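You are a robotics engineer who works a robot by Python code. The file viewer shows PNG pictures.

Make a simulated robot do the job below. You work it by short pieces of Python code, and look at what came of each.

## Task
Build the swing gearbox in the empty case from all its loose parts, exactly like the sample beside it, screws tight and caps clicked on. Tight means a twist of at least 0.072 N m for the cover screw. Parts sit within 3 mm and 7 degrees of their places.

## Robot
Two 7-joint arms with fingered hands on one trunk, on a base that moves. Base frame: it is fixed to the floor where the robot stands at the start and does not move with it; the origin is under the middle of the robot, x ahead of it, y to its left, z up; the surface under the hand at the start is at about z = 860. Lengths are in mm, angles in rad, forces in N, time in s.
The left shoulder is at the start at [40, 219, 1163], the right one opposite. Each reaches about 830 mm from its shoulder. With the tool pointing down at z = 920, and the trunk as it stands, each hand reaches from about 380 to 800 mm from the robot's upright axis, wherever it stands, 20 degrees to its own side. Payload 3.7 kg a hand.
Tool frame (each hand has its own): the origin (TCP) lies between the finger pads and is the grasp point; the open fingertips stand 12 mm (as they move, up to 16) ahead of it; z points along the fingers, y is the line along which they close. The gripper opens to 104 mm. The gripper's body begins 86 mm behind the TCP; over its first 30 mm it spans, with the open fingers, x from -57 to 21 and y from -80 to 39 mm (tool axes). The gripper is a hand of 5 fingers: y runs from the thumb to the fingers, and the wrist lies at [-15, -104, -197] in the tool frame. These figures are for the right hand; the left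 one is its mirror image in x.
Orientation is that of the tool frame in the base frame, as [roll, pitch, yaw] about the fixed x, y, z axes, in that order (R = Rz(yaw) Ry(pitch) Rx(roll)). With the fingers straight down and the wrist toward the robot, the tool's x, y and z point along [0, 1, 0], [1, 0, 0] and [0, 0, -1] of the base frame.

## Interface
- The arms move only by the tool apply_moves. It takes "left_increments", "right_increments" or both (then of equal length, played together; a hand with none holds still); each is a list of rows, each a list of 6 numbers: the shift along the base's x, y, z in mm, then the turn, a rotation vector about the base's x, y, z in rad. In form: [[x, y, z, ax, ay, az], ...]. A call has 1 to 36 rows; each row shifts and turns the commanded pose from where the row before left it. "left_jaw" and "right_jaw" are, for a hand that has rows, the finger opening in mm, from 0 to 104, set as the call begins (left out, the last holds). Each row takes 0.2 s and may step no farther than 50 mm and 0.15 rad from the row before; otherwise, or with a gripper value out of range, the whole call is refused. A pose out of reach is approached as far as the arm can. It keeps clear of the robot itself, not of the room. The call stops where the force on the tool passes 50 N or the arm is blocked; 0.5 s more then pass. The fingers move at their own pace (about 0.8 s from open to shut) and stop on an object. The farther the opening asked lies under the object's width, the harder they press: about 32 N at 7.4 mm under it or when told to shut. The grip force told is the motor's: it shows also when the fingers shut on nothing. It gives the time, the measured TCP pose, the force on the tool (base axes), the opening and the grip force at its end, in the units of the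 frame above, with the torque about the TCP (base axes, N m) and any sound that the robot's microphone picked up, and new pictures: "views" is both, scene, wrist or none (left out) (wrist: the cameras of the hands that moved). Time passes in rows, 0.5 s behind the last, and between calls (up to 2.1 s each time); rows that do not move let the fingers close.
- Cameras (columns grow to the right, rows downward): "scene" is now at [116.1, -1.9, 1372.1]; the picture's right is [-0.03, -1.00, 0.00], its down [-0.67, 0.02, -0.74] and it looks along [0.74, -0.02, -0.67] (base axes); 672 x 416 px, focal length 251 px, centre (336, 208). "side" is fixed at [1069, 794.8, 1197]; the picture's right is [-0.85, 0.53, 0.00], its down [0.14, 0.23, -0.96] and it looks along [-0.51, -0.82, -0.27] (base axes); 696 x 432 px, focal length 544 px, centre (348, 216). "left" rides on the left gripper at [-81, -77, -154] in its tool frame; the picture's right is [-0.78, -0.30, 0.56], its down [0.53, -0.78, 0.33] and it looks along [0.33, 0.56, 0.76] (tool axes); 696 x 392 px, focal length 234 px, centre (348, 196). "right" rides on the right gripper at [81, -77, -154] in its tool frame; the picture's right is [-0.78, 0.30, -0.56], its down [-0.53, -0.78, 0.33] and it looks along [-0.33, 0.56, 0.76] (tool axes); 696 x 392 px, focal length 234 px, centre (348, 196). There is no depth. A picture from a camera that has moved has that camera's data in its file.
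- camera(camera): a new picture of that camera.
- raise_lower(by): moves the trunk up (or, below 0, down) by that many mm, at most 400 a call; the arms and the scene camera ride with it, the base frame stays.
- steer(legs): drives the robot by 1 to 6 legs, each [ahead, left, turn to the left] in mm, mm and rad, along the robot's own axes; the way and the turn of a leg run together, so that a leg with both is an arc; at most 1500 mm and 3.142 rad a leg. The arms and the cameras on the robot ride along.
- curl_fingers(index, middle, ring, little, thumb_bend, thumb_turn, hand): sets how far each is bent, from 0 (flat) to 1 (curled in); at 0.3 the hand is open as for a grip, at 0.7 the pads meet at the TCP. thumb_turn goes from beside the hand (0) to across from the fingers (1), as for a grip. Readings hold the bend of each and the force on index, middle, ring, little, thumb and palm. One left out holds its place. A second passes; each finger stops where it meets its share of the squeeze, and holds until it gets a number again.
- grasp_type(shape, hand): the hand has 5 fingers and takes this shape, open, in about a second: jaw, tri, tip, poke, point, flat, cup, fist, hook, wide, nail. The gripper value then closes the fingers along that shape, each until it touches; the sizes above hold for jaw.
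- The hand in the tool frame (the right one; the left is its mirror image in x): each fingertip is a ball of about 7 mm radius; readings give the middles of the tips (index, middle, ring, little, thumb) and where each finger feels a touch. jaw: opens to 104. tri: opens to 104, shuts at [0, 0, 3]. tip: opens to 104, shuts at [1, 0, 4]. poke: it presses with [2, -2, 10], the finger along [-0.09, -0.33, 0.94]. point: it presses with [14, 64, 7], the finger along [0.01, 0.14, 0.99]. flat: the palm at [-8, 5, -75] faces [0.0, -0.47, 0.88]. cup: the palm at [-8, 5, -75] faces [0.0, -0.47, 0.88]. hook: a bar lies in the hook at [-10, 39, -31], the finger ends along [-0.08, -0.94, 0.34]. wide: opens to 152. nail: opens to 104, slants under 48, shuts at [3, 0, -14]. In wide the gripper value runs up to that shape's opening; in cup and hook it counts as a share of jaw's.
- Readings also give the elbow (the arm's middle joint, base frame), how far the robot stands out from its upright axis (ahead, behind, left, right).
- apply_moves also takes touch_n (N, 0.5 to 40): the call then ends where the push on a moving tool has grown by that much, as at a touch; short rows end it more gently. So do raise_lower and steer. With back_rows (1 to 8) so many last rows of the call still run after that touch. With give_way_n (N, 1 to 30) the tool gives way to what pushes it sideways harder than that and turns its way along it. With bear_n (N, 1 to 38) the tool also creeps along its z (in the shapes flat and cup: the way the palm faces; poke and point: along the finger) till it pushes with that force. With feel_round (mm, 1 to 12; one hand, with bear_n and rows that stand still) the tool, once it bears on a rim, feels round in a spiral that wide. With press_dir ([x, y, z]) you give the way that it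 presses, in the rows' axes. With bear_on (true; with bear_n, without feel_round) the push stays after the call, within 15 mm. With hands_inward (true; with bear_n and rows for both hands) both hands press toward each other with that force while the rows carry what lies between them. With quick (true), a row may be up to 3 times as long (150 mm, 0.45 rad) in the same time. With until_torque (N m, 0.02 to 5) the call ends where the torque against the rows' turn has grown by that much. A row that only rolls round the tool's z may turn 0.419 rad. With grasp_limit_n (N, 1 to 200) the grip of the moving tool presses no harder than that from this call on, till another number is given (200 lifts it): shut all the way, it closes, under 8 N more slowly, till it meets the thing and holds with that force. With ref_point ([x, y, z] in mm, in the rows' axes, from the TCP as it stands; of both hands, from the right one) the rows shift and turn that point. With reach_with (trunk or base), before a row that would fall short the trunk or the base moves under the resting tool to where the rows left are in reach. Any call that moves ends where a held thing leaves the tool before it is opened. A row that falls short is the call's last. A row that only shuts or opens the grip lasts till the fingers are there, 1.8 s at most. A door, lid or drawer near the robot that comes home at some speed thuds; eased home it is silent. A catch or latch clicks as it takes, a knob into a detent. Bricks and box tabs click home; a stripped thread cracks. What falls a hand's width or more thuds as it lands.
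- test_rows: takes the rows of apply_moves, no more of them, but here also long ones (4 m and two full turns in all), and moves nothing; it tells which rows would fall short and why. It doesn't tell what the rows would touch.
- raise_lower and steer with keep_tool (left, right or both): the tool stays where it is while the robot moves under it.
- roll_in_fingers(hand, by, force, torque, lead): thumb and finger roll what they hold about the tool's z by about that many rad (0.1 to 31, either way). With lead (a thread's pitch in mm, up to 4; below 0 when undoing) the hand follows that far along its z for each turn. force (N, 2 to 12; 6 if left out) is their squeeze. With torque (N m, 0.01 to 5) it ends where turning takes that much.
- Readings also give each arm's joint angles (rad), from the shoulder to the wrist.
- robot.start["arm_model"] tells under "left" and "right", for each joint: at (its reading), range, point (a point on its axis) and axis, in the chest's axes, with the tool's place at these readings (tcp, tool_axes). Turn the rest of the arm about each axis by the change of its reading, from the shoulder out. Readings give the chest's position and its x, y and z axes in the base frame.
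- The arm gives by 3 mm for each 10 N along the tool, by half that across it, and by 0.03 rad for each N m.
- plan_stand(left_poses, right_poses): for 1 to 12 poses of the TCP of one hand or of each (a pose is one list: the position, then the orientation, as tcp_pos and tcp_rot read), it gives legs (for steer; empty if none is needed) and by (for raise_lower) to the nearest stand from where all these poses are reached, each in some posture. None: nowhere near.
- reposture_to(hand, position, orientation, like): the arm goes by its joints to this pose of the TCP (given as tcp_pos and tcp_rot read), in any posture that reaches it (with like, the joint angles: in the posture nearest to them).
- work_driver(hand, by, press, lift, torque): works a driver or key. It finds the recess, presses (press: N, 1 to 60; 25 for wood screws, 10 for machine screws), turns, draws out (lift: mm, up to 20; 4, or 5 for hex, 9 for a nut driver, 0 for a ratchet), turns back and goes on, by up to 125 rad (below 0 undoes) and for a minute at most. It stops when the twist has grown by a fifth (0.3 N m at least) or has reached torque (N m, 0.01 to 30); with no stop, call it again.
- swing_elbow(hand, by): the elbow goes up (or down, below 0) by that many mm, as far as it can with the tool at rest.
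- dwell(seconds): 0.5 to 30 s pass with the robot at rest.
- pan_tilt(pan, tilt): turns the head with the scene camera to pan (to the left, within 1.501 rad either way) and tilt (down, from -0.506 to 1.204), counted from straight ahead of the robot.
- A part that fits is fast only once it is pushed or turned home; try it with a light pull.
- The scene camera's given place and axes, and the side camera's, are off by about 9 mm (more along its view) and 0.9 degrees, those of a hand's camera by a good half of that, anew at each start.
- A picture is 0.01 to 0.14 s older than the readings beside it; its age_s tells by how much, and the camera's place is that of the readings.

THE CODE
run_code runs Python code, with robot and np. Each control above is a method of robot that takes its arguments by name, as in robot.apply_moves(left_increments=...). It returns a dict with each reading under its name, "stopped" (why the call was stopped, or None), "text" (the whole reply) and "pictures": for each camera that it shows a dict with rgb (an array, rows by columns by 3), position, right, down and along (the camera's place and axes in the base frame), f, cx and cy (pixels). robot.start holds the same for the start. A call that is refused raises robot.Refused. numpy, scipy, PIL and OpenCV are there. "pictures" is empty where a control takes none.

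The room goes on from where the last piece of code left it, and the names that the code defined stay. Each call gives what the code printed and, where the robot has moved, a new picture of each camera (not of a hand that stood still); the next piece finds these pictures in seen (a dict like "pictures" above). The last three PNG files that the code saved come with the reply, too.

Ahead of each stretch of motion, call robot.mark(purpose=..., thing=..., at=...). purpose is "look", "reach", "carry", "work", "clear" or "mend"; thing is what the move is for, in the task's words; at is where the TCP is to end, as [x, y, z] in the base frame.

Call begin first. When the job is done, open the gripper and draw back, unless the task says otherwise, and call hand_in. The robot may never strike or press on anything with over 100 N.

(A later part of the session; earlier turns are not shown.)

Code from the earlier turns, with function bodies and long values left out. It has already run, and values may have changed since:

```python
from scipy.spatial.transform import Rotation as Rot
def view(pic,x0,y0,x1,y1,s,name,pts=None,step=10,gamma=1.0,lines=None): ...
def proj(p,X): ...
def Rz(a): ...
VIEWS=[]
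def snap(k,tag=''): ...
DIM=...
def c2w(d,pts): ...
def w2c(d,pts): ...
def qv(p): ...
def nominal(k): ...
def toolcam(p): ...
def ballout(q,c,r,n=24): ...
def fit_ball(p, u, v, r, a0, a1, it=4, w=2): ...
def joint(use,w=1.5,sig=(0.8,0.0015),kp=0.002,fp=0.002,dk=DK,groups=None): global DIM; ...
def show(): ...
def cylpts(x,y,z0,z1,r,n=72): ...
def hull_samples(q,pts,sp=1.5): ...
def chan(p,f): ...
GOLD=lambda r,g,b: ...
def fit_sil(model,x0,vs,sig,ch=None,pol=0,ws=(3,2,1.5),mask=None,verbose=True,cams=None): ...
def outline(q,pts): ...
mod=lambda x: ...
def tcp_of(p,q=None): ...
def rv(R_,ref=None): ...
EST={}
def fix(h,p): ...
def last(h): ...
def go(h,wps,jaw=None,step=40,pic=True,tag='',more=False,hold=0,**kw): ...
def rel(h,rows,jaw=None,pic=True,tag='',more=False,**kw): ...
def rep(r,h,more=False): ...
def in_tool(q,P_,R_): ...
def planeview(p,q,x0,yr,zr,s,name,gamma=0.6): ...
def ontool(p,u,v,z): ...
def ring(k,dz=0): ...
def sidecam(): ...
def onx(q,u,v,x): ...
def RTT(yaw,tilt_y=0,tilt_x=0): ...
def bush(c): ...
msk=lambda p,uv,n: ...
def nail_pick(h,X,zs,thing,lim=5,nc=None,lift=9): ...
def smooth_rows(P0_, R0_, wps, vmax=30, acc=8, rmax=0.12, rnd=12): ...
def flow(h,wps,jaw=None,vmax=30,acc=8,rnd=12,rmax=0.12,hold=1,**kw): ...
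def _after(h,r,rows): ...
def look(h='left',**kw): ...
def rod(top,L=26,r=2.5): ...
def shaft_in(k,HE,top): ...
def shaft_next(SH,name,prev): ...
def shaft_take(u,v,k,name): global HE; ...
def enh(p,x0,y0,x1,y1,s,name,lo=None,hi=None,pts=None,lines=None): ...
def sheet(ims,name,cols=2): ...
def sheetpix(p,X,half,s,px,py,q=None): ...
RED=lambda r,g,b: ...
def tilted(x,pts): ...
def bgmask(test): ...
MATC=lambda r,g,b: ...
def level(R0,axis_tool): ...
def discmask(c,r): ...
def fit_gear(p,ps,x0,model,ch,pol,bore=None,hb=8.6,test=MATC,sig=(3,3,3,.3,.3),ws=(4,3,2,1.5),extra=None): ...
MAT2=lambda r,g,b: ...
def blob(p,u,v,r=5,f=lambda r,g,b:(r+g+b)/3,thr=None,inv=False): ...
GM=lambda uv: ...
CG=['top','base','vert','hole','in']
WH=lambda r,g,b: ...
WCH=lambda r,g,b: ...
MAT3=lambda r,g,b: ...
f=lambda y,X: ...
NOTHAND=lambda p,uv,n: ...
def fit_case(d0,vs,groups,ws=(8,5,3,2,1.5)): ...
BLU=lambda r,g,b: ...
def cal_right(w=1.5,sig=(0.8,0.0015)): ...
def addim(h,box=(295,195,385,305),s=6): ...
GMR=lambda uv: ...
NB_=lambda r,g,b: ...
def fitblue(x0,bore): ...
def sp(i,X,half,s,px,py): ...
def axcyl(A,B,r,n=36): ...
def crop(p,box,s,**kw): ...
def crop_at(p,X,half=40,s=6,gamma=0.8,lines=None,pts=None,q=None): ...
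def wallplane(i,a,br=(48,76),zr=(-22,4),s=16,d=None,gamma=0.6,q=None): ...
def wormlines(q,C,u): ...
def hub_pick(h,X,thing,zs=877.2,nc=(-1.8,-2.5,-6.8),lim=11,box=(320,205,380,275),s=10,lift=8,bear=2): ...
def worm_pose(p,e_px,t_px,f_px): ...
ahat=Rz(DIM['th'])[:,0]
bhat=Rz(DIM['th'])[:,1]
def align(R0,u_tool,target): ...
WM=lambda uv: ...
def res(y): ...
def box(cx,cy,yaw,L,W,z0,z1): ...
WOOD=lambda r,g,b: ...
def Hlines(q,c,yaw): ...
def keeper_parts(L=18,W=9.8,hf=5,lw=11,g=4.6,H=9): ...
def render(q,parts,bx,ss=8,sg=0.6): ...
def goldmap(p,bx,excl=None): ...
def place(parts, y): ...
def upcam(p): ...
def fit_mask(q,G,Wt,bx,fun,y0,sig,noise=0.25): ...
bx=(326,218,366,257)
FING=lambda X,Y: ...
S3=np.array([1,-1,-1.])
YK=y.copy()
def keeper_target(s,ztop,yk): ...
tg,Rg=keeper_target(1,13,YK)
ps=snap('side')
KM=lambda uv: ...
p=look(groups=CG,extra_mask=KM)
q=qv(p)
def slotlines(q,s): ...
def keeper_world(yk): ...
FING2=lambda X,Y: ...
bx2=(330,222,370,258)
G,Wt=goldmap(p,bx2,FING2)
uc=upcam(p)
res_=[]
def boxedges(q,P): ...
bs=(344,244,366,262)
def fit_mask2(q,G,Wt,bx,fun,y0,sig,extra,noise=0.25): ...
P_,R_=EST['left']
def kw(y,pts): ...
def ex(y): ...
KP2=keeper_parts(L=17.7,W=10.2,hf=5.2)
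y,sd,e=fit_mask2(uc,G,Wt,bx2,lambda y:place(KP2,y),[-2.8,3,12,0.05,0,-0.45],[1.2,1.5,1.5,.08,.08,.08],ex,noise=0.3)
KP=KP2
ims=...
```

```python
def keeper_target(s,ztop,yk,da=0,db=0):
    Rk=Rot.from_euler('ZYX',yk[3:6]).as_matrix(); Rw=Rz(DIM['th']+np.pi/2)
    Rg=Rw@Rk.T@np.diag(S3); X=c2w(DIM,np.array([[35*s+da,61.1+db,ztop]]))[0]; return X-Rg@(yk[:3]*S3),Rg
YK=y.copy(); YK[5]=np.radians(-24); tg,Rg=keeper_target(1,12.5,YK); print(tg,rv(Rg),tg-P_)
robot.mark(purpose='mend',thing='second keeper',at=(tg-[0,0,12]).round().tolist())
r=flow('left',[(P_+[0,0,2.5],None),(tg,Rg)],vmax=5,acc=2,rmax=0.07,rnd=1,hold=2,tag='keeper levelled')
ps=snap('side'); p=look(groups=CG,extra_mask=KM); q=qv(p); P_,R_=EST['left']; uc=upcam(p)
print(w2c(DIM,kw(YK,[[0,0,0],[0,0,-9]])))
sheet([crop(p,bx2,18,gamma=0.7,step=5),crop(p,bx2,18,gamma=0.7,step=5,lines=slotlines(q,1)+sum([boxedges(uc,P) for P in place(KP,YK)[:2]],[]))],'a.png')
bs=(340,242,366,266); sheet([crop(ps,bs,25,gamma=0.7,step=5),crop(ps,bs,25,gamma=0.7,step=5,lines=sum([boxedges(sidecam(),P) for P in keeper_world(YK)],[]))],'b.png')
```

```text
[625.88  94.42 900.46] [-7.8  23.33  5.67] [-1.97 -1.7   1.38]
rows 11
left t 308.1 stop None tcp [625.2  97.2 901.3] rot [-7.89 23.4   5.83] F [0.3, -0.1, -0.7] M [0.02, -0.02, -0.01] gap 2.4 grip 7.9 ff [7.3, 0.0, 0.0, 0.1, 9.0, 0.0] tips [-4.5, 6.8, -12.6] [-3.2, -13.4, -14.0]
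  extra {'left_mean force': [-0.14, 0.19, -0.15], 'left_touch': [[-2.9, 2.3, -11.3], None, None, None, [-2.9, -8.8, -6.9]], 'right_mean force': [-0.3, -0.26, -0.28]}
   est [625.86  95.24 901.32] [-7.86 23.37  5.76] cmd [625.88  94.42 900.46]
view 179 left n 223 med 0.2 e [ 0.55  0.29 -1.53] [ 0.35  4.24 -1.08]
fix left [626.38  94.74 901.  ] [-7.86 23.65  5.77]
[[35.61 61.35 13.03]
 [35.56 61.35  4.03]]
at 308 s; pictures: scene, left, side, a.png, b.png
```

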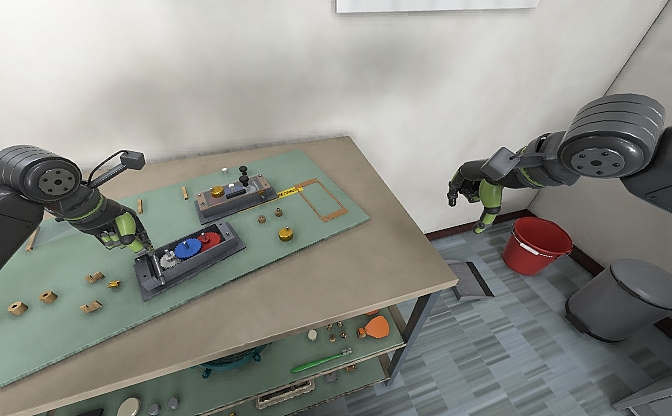

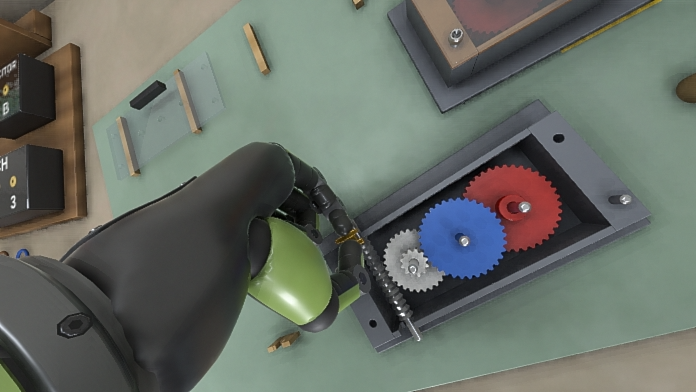

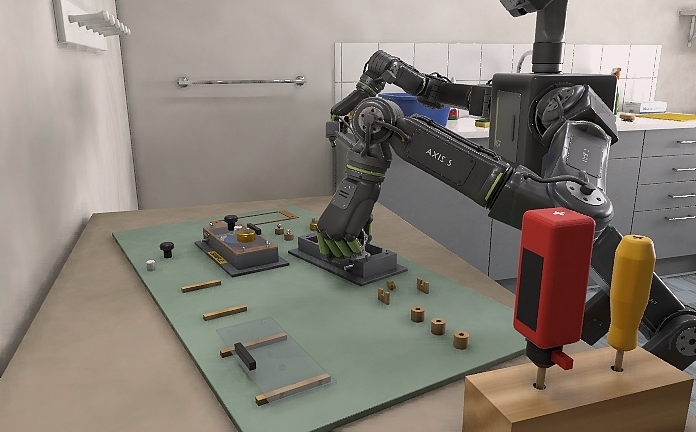

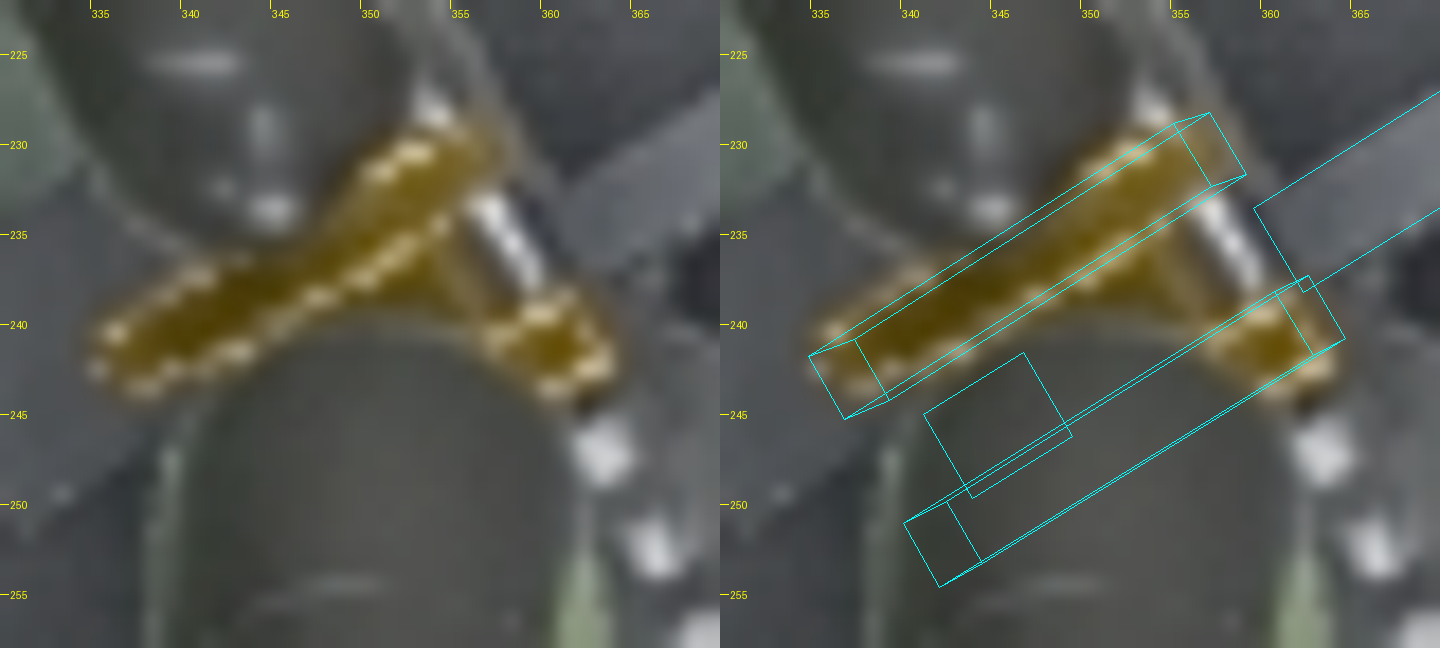

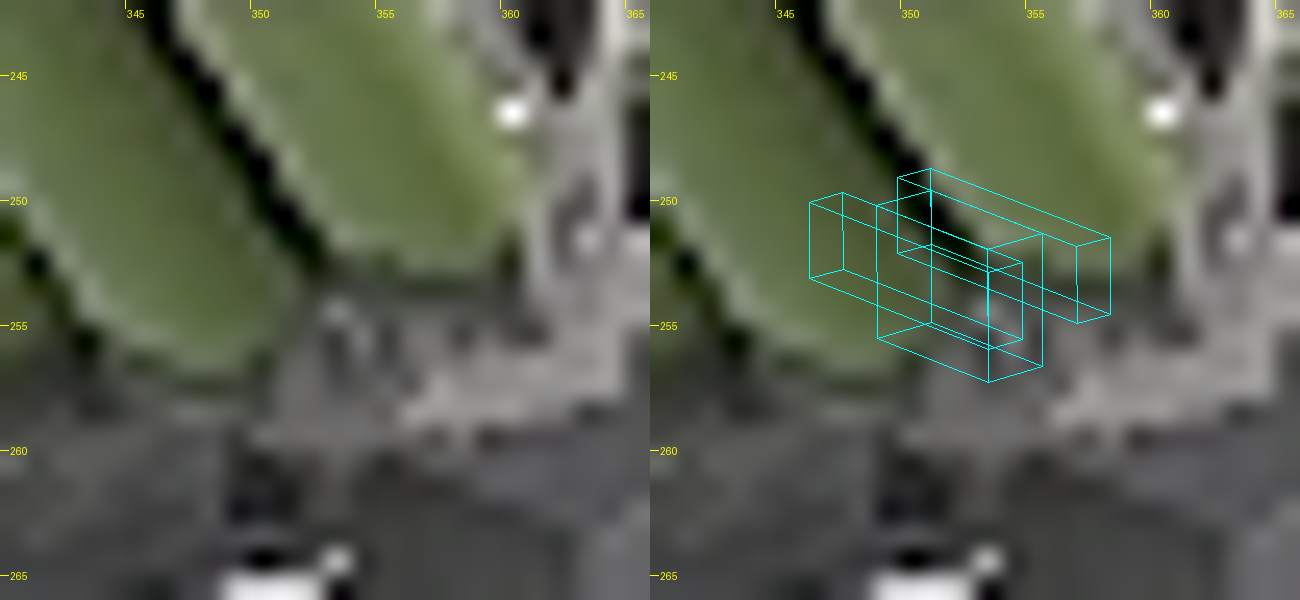

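```python
G,Wt=goldmap(p,bx2,FING2)
y,sd,e=fit_mask2(uc,G,Wt,bx2,lambda y:place(KP,y),YK,[0.8,0.8,0.7,.05,.06,.07],lambda y:np.zeros(1),noise=0.3); print(y[:3],np.degrees(y[3:6]),sd[:3],np.degrees(sd[3:]))
print(w2c(DIM,kw(y,[[0,0,0],[0,0,-5.2],[0,0,-9],[5.5,0,-9],[-5.5,0,-9],[8.8,0,-5.2],[-8.8,0,-5.2]])), w2c(DIM,q['position']))
sheet([crop(p,(325,215,385,265),14,gamma=0.7,step=5,lines=slotlines(q,1)+sum([boxedges(uc,P) for P in place(KP,y)],[]))],'a.png')
enh(p,325,215,385,265,14,'b.png',lo=20,hi=150)
```

```text
[-3.97  3.93 12.52] [  4.71 -12.98 -20.99] [0.31 0.29 0.51] [0.9  1.52 1.5 ]
[[36.04 61.   13.4 ]
 [35.73 61.67  8.25]
 [35.5  62.16  4.49]
 [35.68 67.62  5.19]
 [35.33 56.71  3.79]
 [36.02 70.4   9.37]
 [35.44 52.95  7.13]] [[ 29.25   7.75 169.41]]
at 308 s; pictures: a.png, b.png
```

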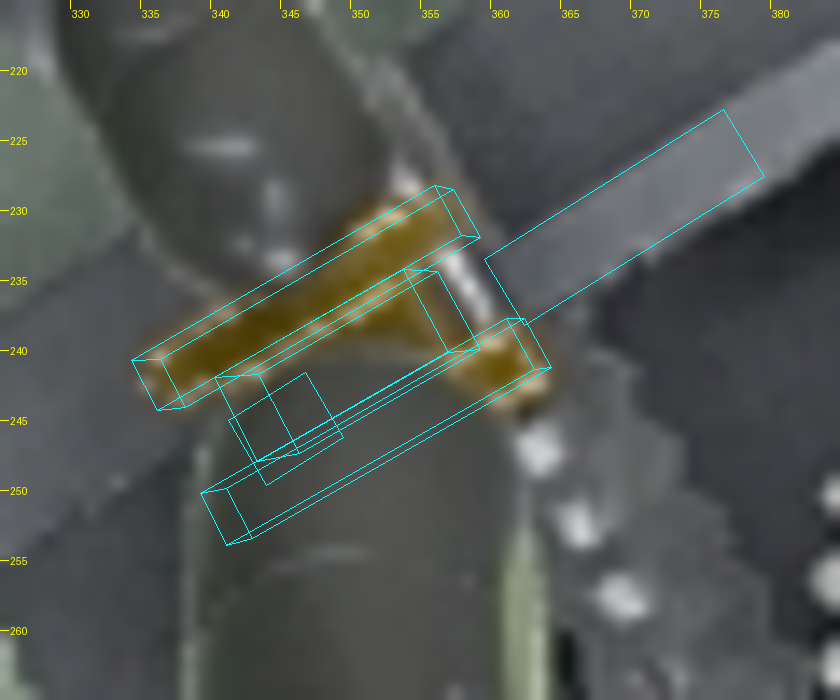

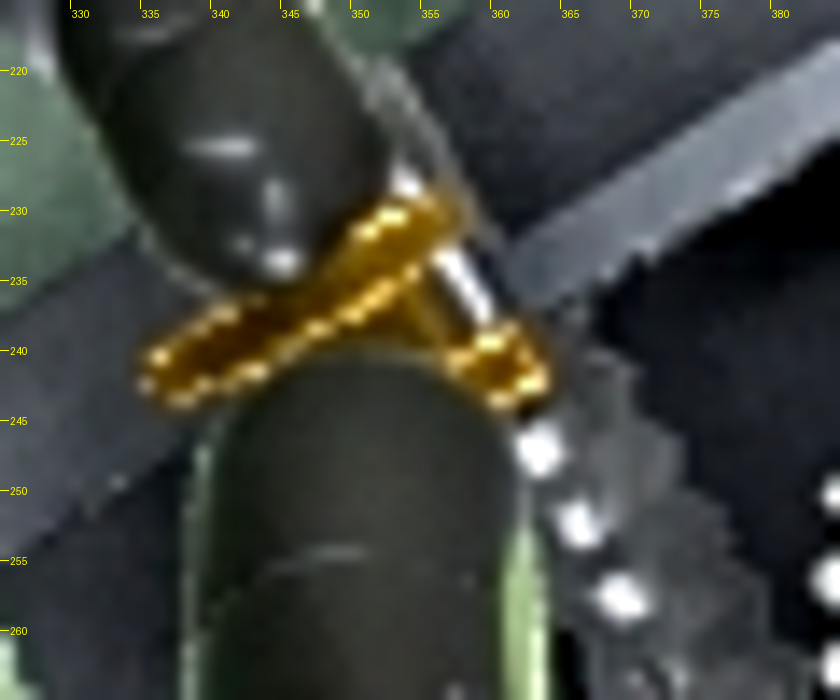

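```python
YK=y.copy(); Yt=y.copy(); Yt[4]=np.radians(-11); Yt[5]=np.radians(-23)
_,Rg=keeper_target(1,11,Yt); Bt=place([np.array([[0,0,-7.5]])],y)[0][0]*S3
tg=c2w(DIM,np.array([[35,61.1,3.2]]))[0]-Rg@Bt; d=tg-P_; w=Rot.from_matrix(Rg@R_.T).as_rotvec(); print(d,np.degrees(w))
robot.mark(purpose='work',thing='second keeper',at=(tg-[0,0,10]).round().tolist())
r=rel('left',[[*d,*w],[0,0,0]]+[[0,0,-1]]*10,touch_n=1.5,tag='keeper in')
p=look(groups=CG,extra_mask=KM); q=qv(p); P_,R_=EST['left']; uc=upcam(p)
print(w2c(DIM,kw(YK,[[0,0,0],[0,0,-5.2],[0,0,-9]])))
sheet([crop(p,(325,215,385,265),12,gamma=0.7,step=5),crop(p,(325,215,385,265),12,gamma=0.7,step=5,lines=slotlines(q,1)+sum([boxedges(uc,P) for P in place(KP,YK)[:2]],[]))],'a.png')
```

```text
[-0.25 -1.52 -2.92] [-5.26 -2.28  0.98]
left t 309.7 stop stopped in row 5 (left hand): the force on the tool changed by as much as was asked; the commanded pose now lies on the row's line, as far along as the tool got tcp [626.4  95.6 896.8] rot [-13.38  21.61   5.31] F [-0.4, -0.8, 0.0] M [0.02, 0.02, -0.01] gap 2.4 grip 7.7 ff [7.7, 0.0, 0.0, 0.1, 9.0, 0.1] tips [-4.5, 6.8, -12.6] [-3.2, -13.4, -14.0]
  extra {'left_touch': [[-3.1, 1.9, -10.9], None, None, None, [-3.1, -7.5, -6.8]], 'stopped in row 5 (left hand)': "the force on the tool changed by as much as was asked; the commanded pose now lies on the row's line, as far along as the tool got"}
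   est [625.92  94.4  896.87] [-13.4   21.62   5.32] cmd [626.13  93.22 888.07]
view 181 left n 221 med 0.16 e [ 1.41 -0.05 -0.22] [ 0.05  2.69 -0.67]
fix left [626.4   93.16 896.71] [-13.41  21.78   5.3 ]
[[35.56 60.78  9.33]
 [35.36 60.94  4.14]
 [35.22 61.06  0.34]]
at 310 s; pictures: scene, left, side, a.png
```

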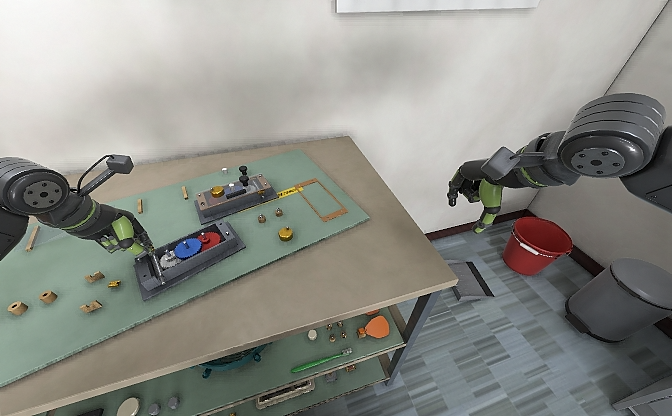

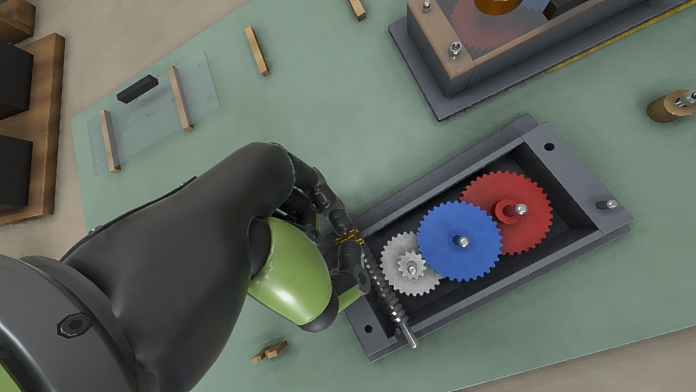

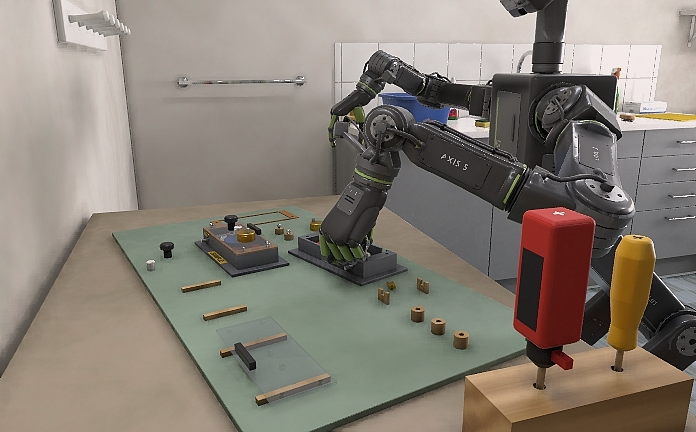

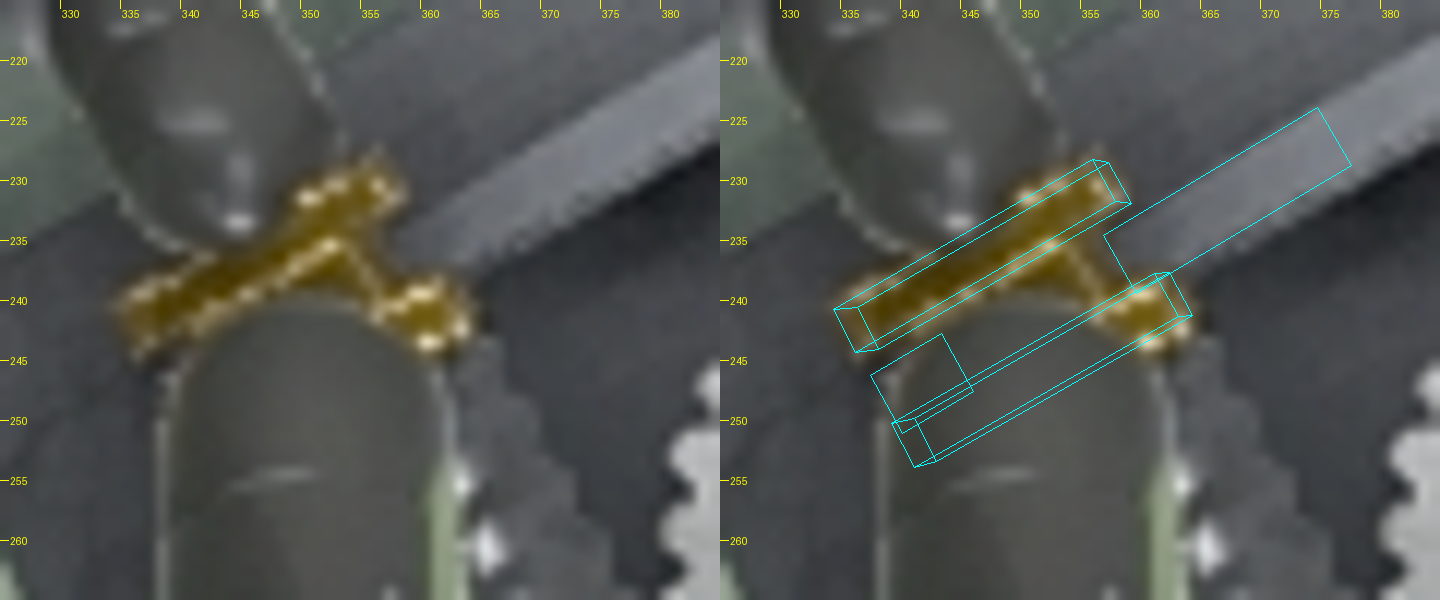

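```python
d=-0.9*bhat-0.3*ahat; w=-np.radians(2.5)*ahat; top=kw(YK,[[0,0,-2]])[0]; d=d+np.cross(w,P_-top)
print(d, np.cross(w,[0,0,-9.])@bhat)
r=rel('left',[[d[0],d[1],d[2]+0.3,*w],[0,0,0]]+[[0,0,-0.8]]*11,touch_n=2,tag='keeper in')
p=look(groups=CG,extra_mask=KM); q=qv(p); P_,R_=EST['left']; uc=upcam(p)
print(w2c(DIM,kw(YK,[[0,0,0],[0,0,-5.2],[0,0,-9]])))
sheet([crop(p,(325,215,385,265),12,gamma=0.7,step=5),crop(p,(325,215,385,265),12,gamma=0.7,step=5,lines=slotlines(q,1)+sum([boxedges(uc,P) for P in place(KP,YK)[:2]],[]))],'a.png')
```

```text
[-0.1  -1.43 -0.05] -0.3926990816987242
left t 311.1 stop stopped in row 5 (left hand): the force on the tool changed by as much as was asked; the commanded pose now lies on the row's line, as far along as the tool got tcp [626.1  93.1 897.3] rot [-15.85  21.18   4.83] F [-0.4, 0.7, 0.3] M [-0.01, -0.03, 0.02] gap 3.3 grip 8.0 ff [7.1, 0.0, 0.0, 0.0, 8.4, 0.0] tips [-3.4, 8.5, -12.4] [-3.1, -11.9, -15.3]
  extra {'left_touch': [[-3.6, 3.0, -10.9], None, None, None, [-4.0, -7.3, -7.9]], 'stopped in row 5 (left hand)': "the force on the tool changed by as much as was asked; the commanded pose now lies on the row's line, as far along as the tool got"}
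   est [625.48  92.58 897.99] [-15.85  21.24   4.86] cmd [626.3   91.72 888.17]
view 182 left n 222 med 0.11 e [ 1.33 -0.33 -1.09] [-0.26  2.88 -1.69]
fix left [625.74  91.67 897.57] [-15.84  21.49   4.82]
[[34.68 59.99 10.22]
 [34.49 59.93  5.03]
 [34.35 59.88  1.23]]
at 311 s; pictures: scene, side, a.png
```

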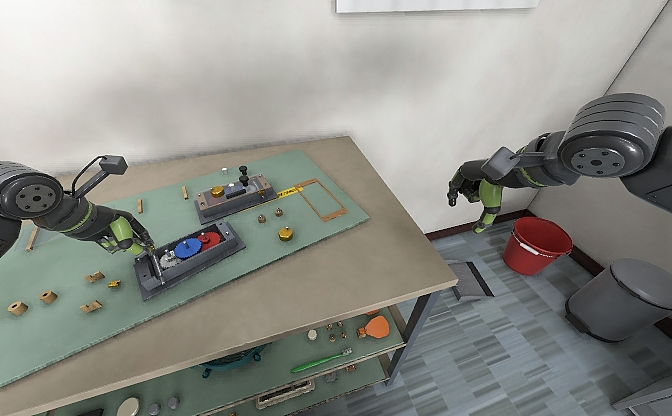

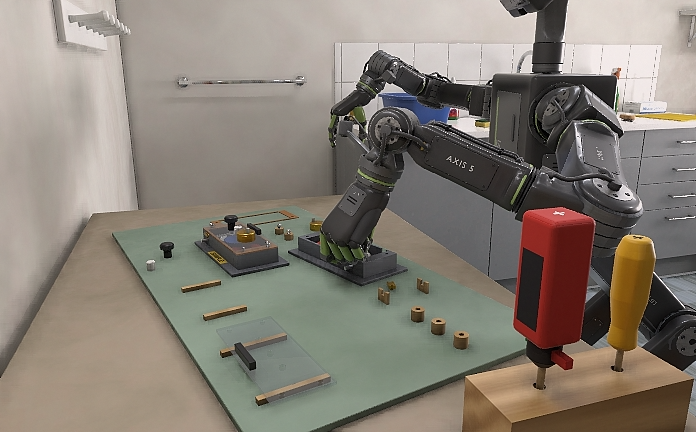

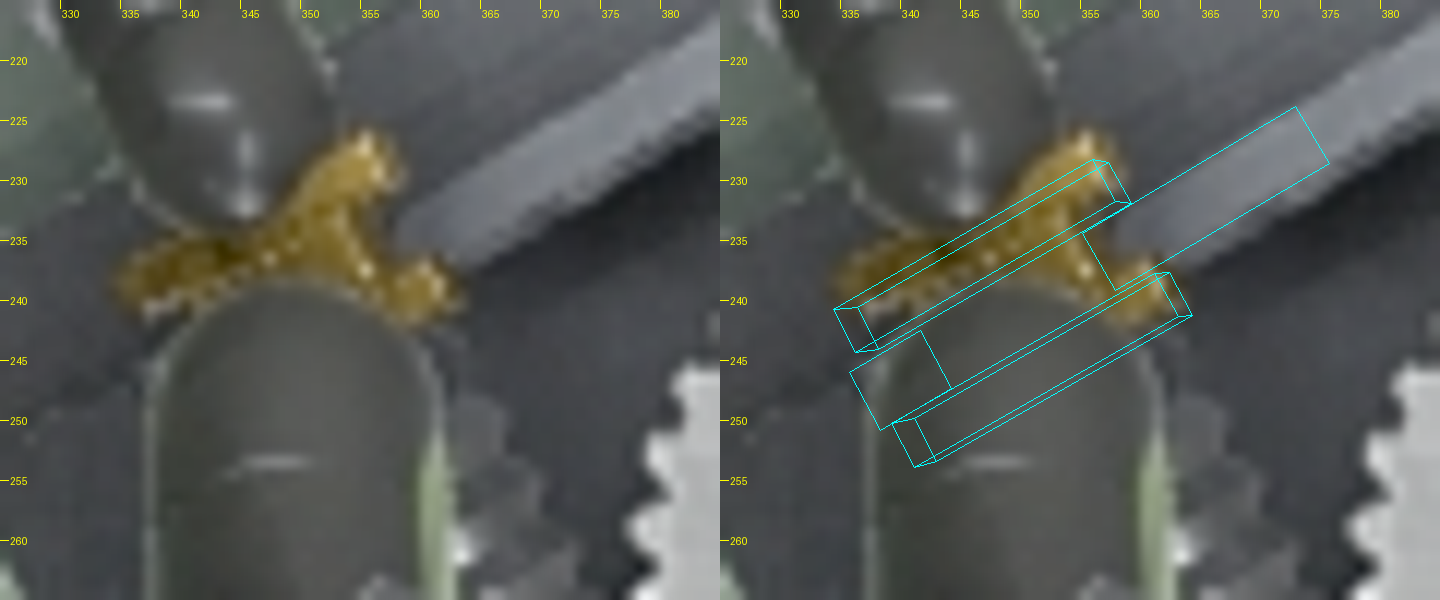

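```python
FING3=lambda X,Y:(np.hypot(X-349.3,Y-250.5)<13.2)|((X>336)&(X<363)&(Y>250))|(np.hypot(X-343.2,Y-224)<10.5)|((Y<224)&(X<353))
bx3=(329,219,369,255); G,Wt=goldmap(p,bx3,FING3)
y,sd,e=fit_mask2(uc,G,Wt,bx3,lambda y:place(KP,y),[-3.5,2,13,.05,-.1,-.3],[1.2,1.2,1.0,.06,.12,.12],lambda y:np.array([(w2c(DIM,kw(y,[[5.5,2.3,-9],[5.5,-2.3,-9],[-5.5,2.3,-9],[-5.5,-2.3,-9]]))[:,2].min()+0.3)/0.5]),noise=0.3); print(y[:3],np.degrees(y[3:6]),sd[:3],np.degrees(sd[3:]))
print(w2c(DIM,kw(y,[[0,0,0],[0,0,-5.2],[0,0,-9],[5.5,0,-9],[-5.5,0,-9],[8.8,0,-5.2],[-8.8,0,-5.2],[0,5,0],[0,-5,0]])), w2c(DIM,q['position']))
sheet([crop(p,(328,220,372,252),18,gamma=0.7,step=5),crop(p,(328,220,372,252),18,gamma=0.7,step=5,lines=slotlines(q,1)+sum([boxedges(uc,P) for P in place(KP,y)],[]))],'a.png')
enh(p,340,222,380,250,26,'b.png',lo=20,hi=110); enh(VIEWS[181],340,222,380,250,26,'c.png',lo=20,hi=110)
```

```text
[-3.92  1.84 12.69] [  0.61 -11.82 -15.46] [0.21 0.21 0.37] [0.91 1.78 1.87]
[[36.67 59.87  9.58]
 [36.05 59.61  4.43]
 [35.6  59.42  0.66]
 [36.   64.9   0.34]
 [35.2  53.95  0.98]
 [36.69 68.37  3.91]
 [35.41 50.85  4.94]
 [31.72 60.26 10.16]
 [41.62 59.47  9.01]] [[ 24.67  29.08 171.98]]
at 311 s; pictures: a.png, b.png, c.png
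```

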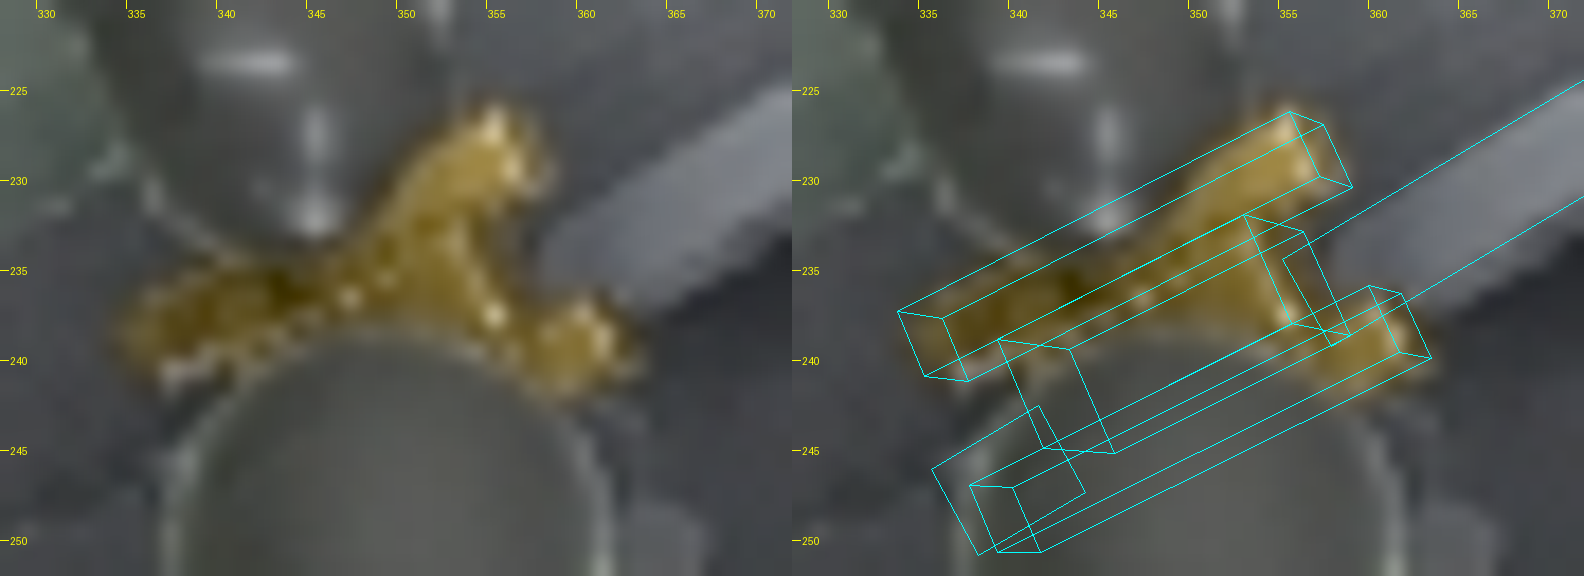

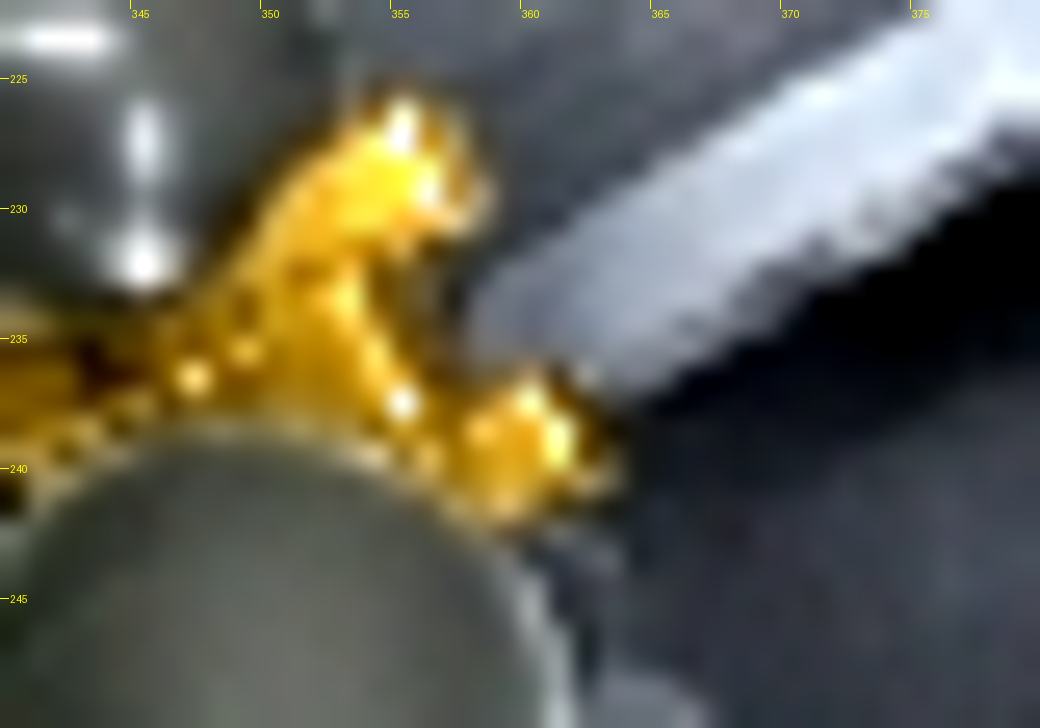

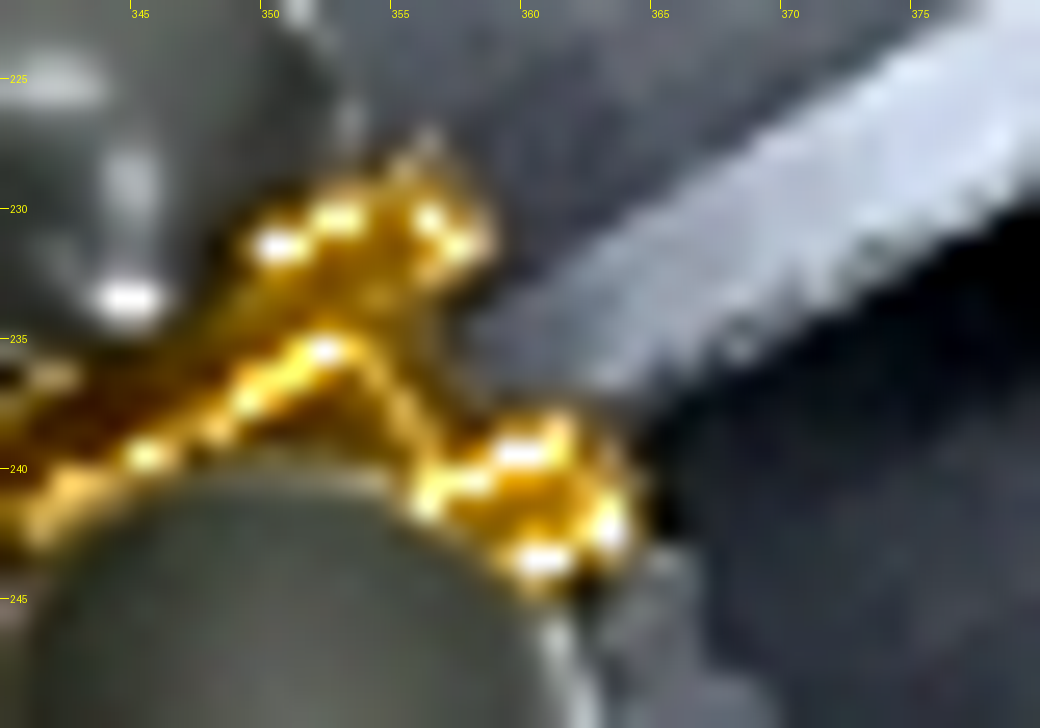

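```python
YK=y.copy(); tg,Rg=keeper_target(1,10.6,YK,db=0.1); d=tg-P_; w=Rot.from_matrix(Rg@R_.T).as_rotvec(); print(d,np.degrees(w))
r=rel('left',[[0,0,1.0],[d[0]/2,d[1]/2,(d[2]-1)/2,*(w/2)],[d[0]/2,d[1]/2,(d[2]-1)/2,*(w/2)],[0,0,0]],tag='keeper centred')
p=look(groups=CG,extra_mask=KM); q=qv(p); P_,R_=EST['left']; uc=upcam(p)
G,Wt=goldmap(p,bx3,FING3)
y,sd,e=fit_mask2(uc,G,Wt,bx3,lambda y:place(KP,y),YK,[.6,.6,.4,.04,.05,.05],lambda y:np.zeros(1),noise=0.3); print(y[:3],np.degrees(y[3:6]))
KPTS=[[0,0,0],[0,0,-5.2],[0,0,-9],[5.5,0,-9],[-5.5,0,-9],[8.8,0,-5.2],[-8.8,0,-5.2],[0,5,0],[0,-5,0]]
print(w2c(DIM,kw(y,KPTS)))
sheet([crop(p,(328,220,372,252),18,gamma=0.7,step=5),crop(p,(328,220,372,252),18,gamma=0.7,step=5,lines=slotlines(q,1)+sum([boxedges(uc,P) for P in place(KP,y)],[]))],'a.png')
enh(p,340,222,380,250,26,'b.png',lo=20,hi=110)
```

```text
[-0.46  1.81  0.78] [ 4.02 -6.24  4.38]
left t 312.1 stop None tcp [626.   94.4 897.8] rot [-13.09  14.3    9.09] F [0.6, 0.6, 0.4] M [0.01, 0.03, 0.0] gap 3.2 grip 7.8 ff [7.2, 0.1, 0.1, 0.1, 7.8, 0.0] tips [-3.4, 8.5, -12.4] [-3.1, -11.9, -15.3]
  extra {'left_touch': [[-4.0, 3.9, -11.0], None, None, None, [-2.3, -7.0, -8.2]]}
   est [625.46  93.48 898.55] [-13.04  14.4    9.01] cmd [625.29  93.49 898.35]
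view 183 left n 219 med 0.11 e [ 0.72 -0.03 -1.14] [0.33 0.65 0.32]
fix left [625.75  92.6  898.42] [-13.17  14.43   9.03]
[-4.07  1.64 12.69] [  0.53 -13.44 -14.87]
[[35.54 60.17 10.66]
 [35.49 60.29  5.46]
 [35.45 60.37  1.66]
 [35.49 65.87  1.78]
 [35.41 54.87  1.54]
 [35.55 69.08  5.65]
 [35.43 51.49  5.26]
 [30.54 60.2  10.7 ]
 [40.53 60.14 10.61]]
at 312 s; pictures: scene, left, side, a.png, b.png
```

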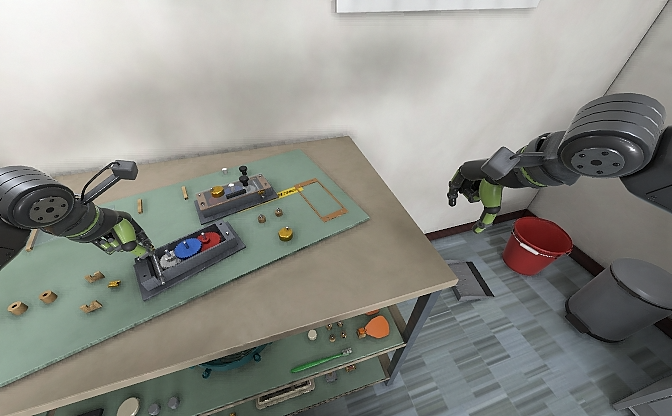

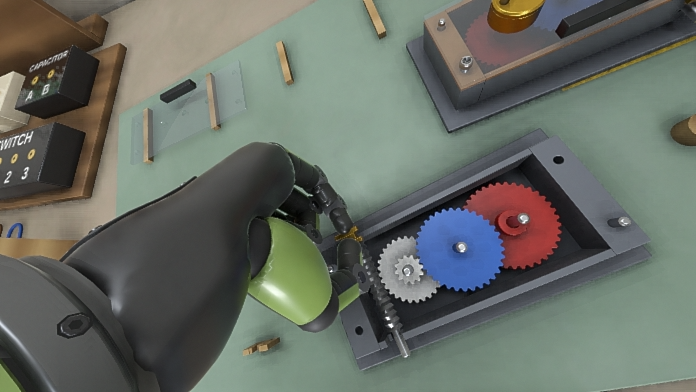

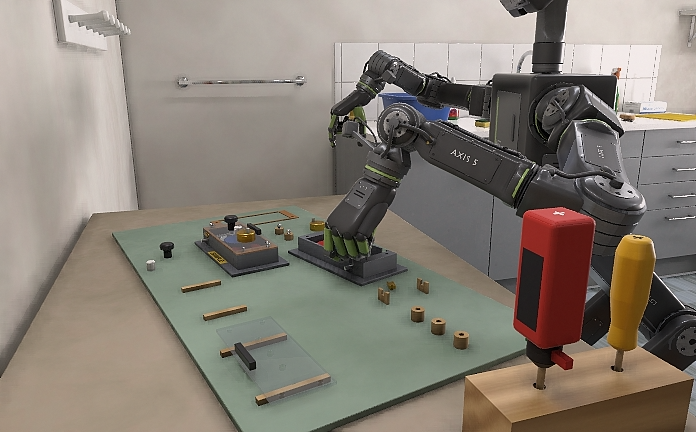

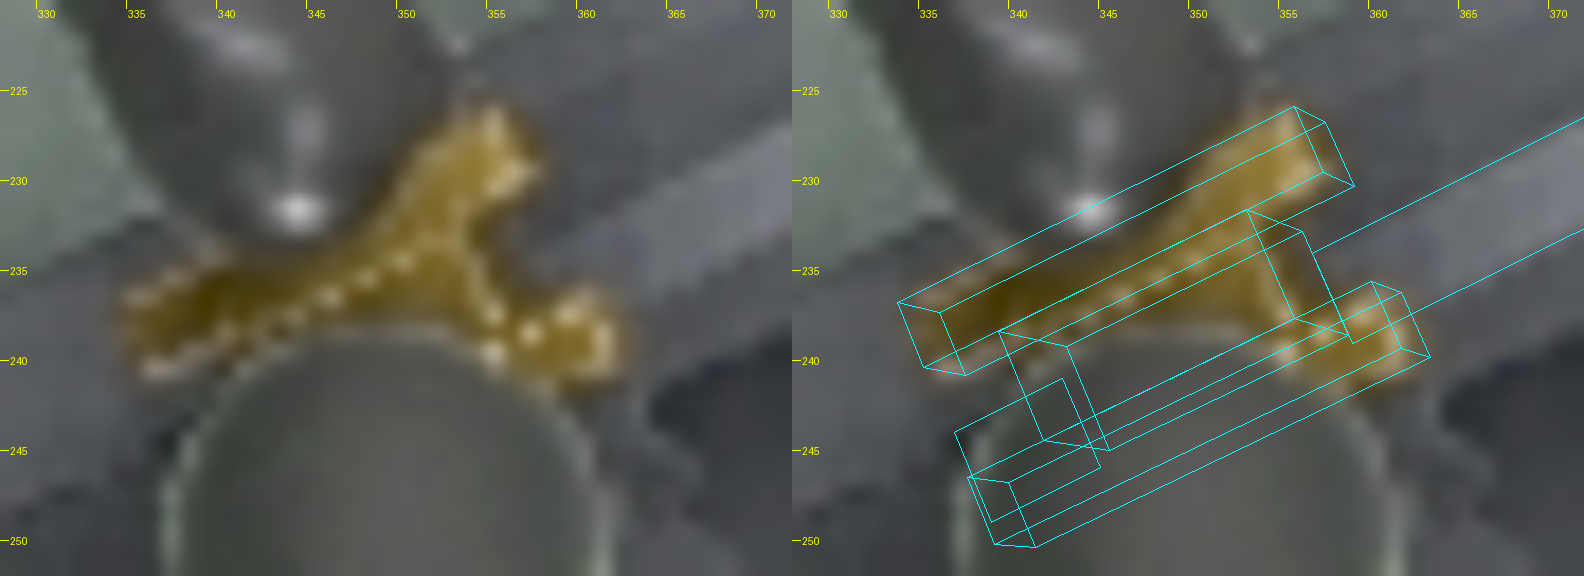

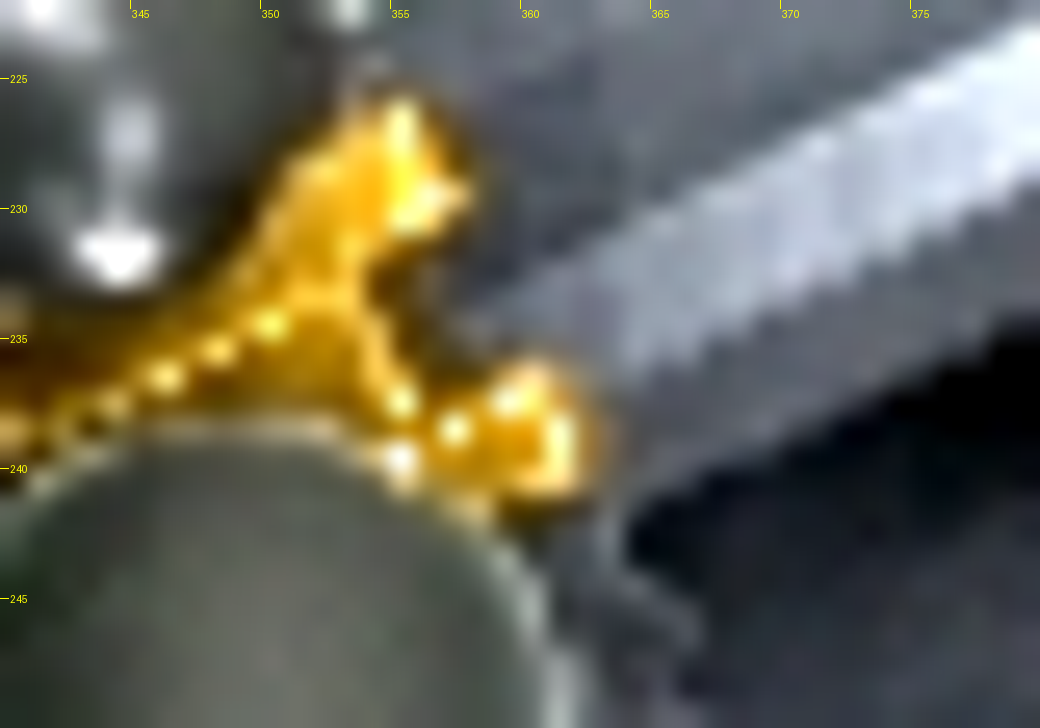

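```python
YK=y.copy(); d=0.85*bhat-0.4*ahat
r=rel('left',[[d[0],d[1],0],[0,0,-0.5]]+[[0,0,-0.8]]*13,touch_n=2,tag='keeper in')
def kcheck(F=None):
    global p,q,P_,R_,uc,y
    p=look(groups=CG,extra_mask=KM); q=qv(p); P_,R_=EST['left']; uc=upcam(p); G,Wt=goldmap(p,bx3,F or FING3)
    y,sd,e=fit_mask2(uc,G,Wt,bx3,lambda y:place(KP,y),YK,[.6,.6,.4,.04,.05,.05],lambda y:np.zeros(1),noise=0.3); print(y[:3],np.degrees(y[3:6]))
    print(w2c(DIM,kw(y,KPTS))[[0,2,5,6,7,8]])
    sheet([crop(p,(325,218,375,258),15,gamma=0.7,step=5),crop(p,(325,218,375,258),15,gamma=0.7,step=5,lines=slotlines(q,SS)+sum([boxedges(uc,P) for P in place(KP,y)],[]))],'a.png')
SS=1; kcheck()
```

```text
left t 315.8 stop stopped in row 15 (left hand): the force on the tool changed by as much as was asked; the commanded pose now lies on the row's line, as far along as the tool got tcp [626.3  95.7 889.5] rot [-12.72  14.18   9.04] F [0.8, 0.1, 0.0] M [0.0, 0.04, -0.04] gap 3.4 grip 8.5 ff [7.9, 0.1, 0.1, 0.0, 7.7, 0.0] tips [-3.4, 6.2, -12.7] [-3.1, -11.9, -15.3]
  extra {'left_touch': [[-3.1, 2.9, -11.5], None, None, None, [-3.8, -6.8, -8.3]], 'stopped in row 15 (left hand)': "the force on the tool changed by as much as was asked; the commanded pose now lies on the row's line, as far along as the tool got"}
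   est [625.82  94.17 889.67] [-12.73  14.19   9.04] cmd [625.24  93.38 887.52]
view 184 left n 214 med 0.08 e [ 0.22  0.86 -0.83] [ 0.77  0.43 -0.44]
fix left [625.51  93.62 889.03] [-12.69  14.23   9.02]
[-4.22  1.91 12.96] [  3.09 -16.78 -15.23]
[[35.21 61.02  1.61]
 [35.11 61.9  -7.35]
 [34.99 70.28 -2.7 ]
 [35.31 52.77 -4.43]
 [30.21 60.92  1.66]
 [40.2  61.12  1.56]]
at 316 s; pictures: scene, left, side, a.png
```

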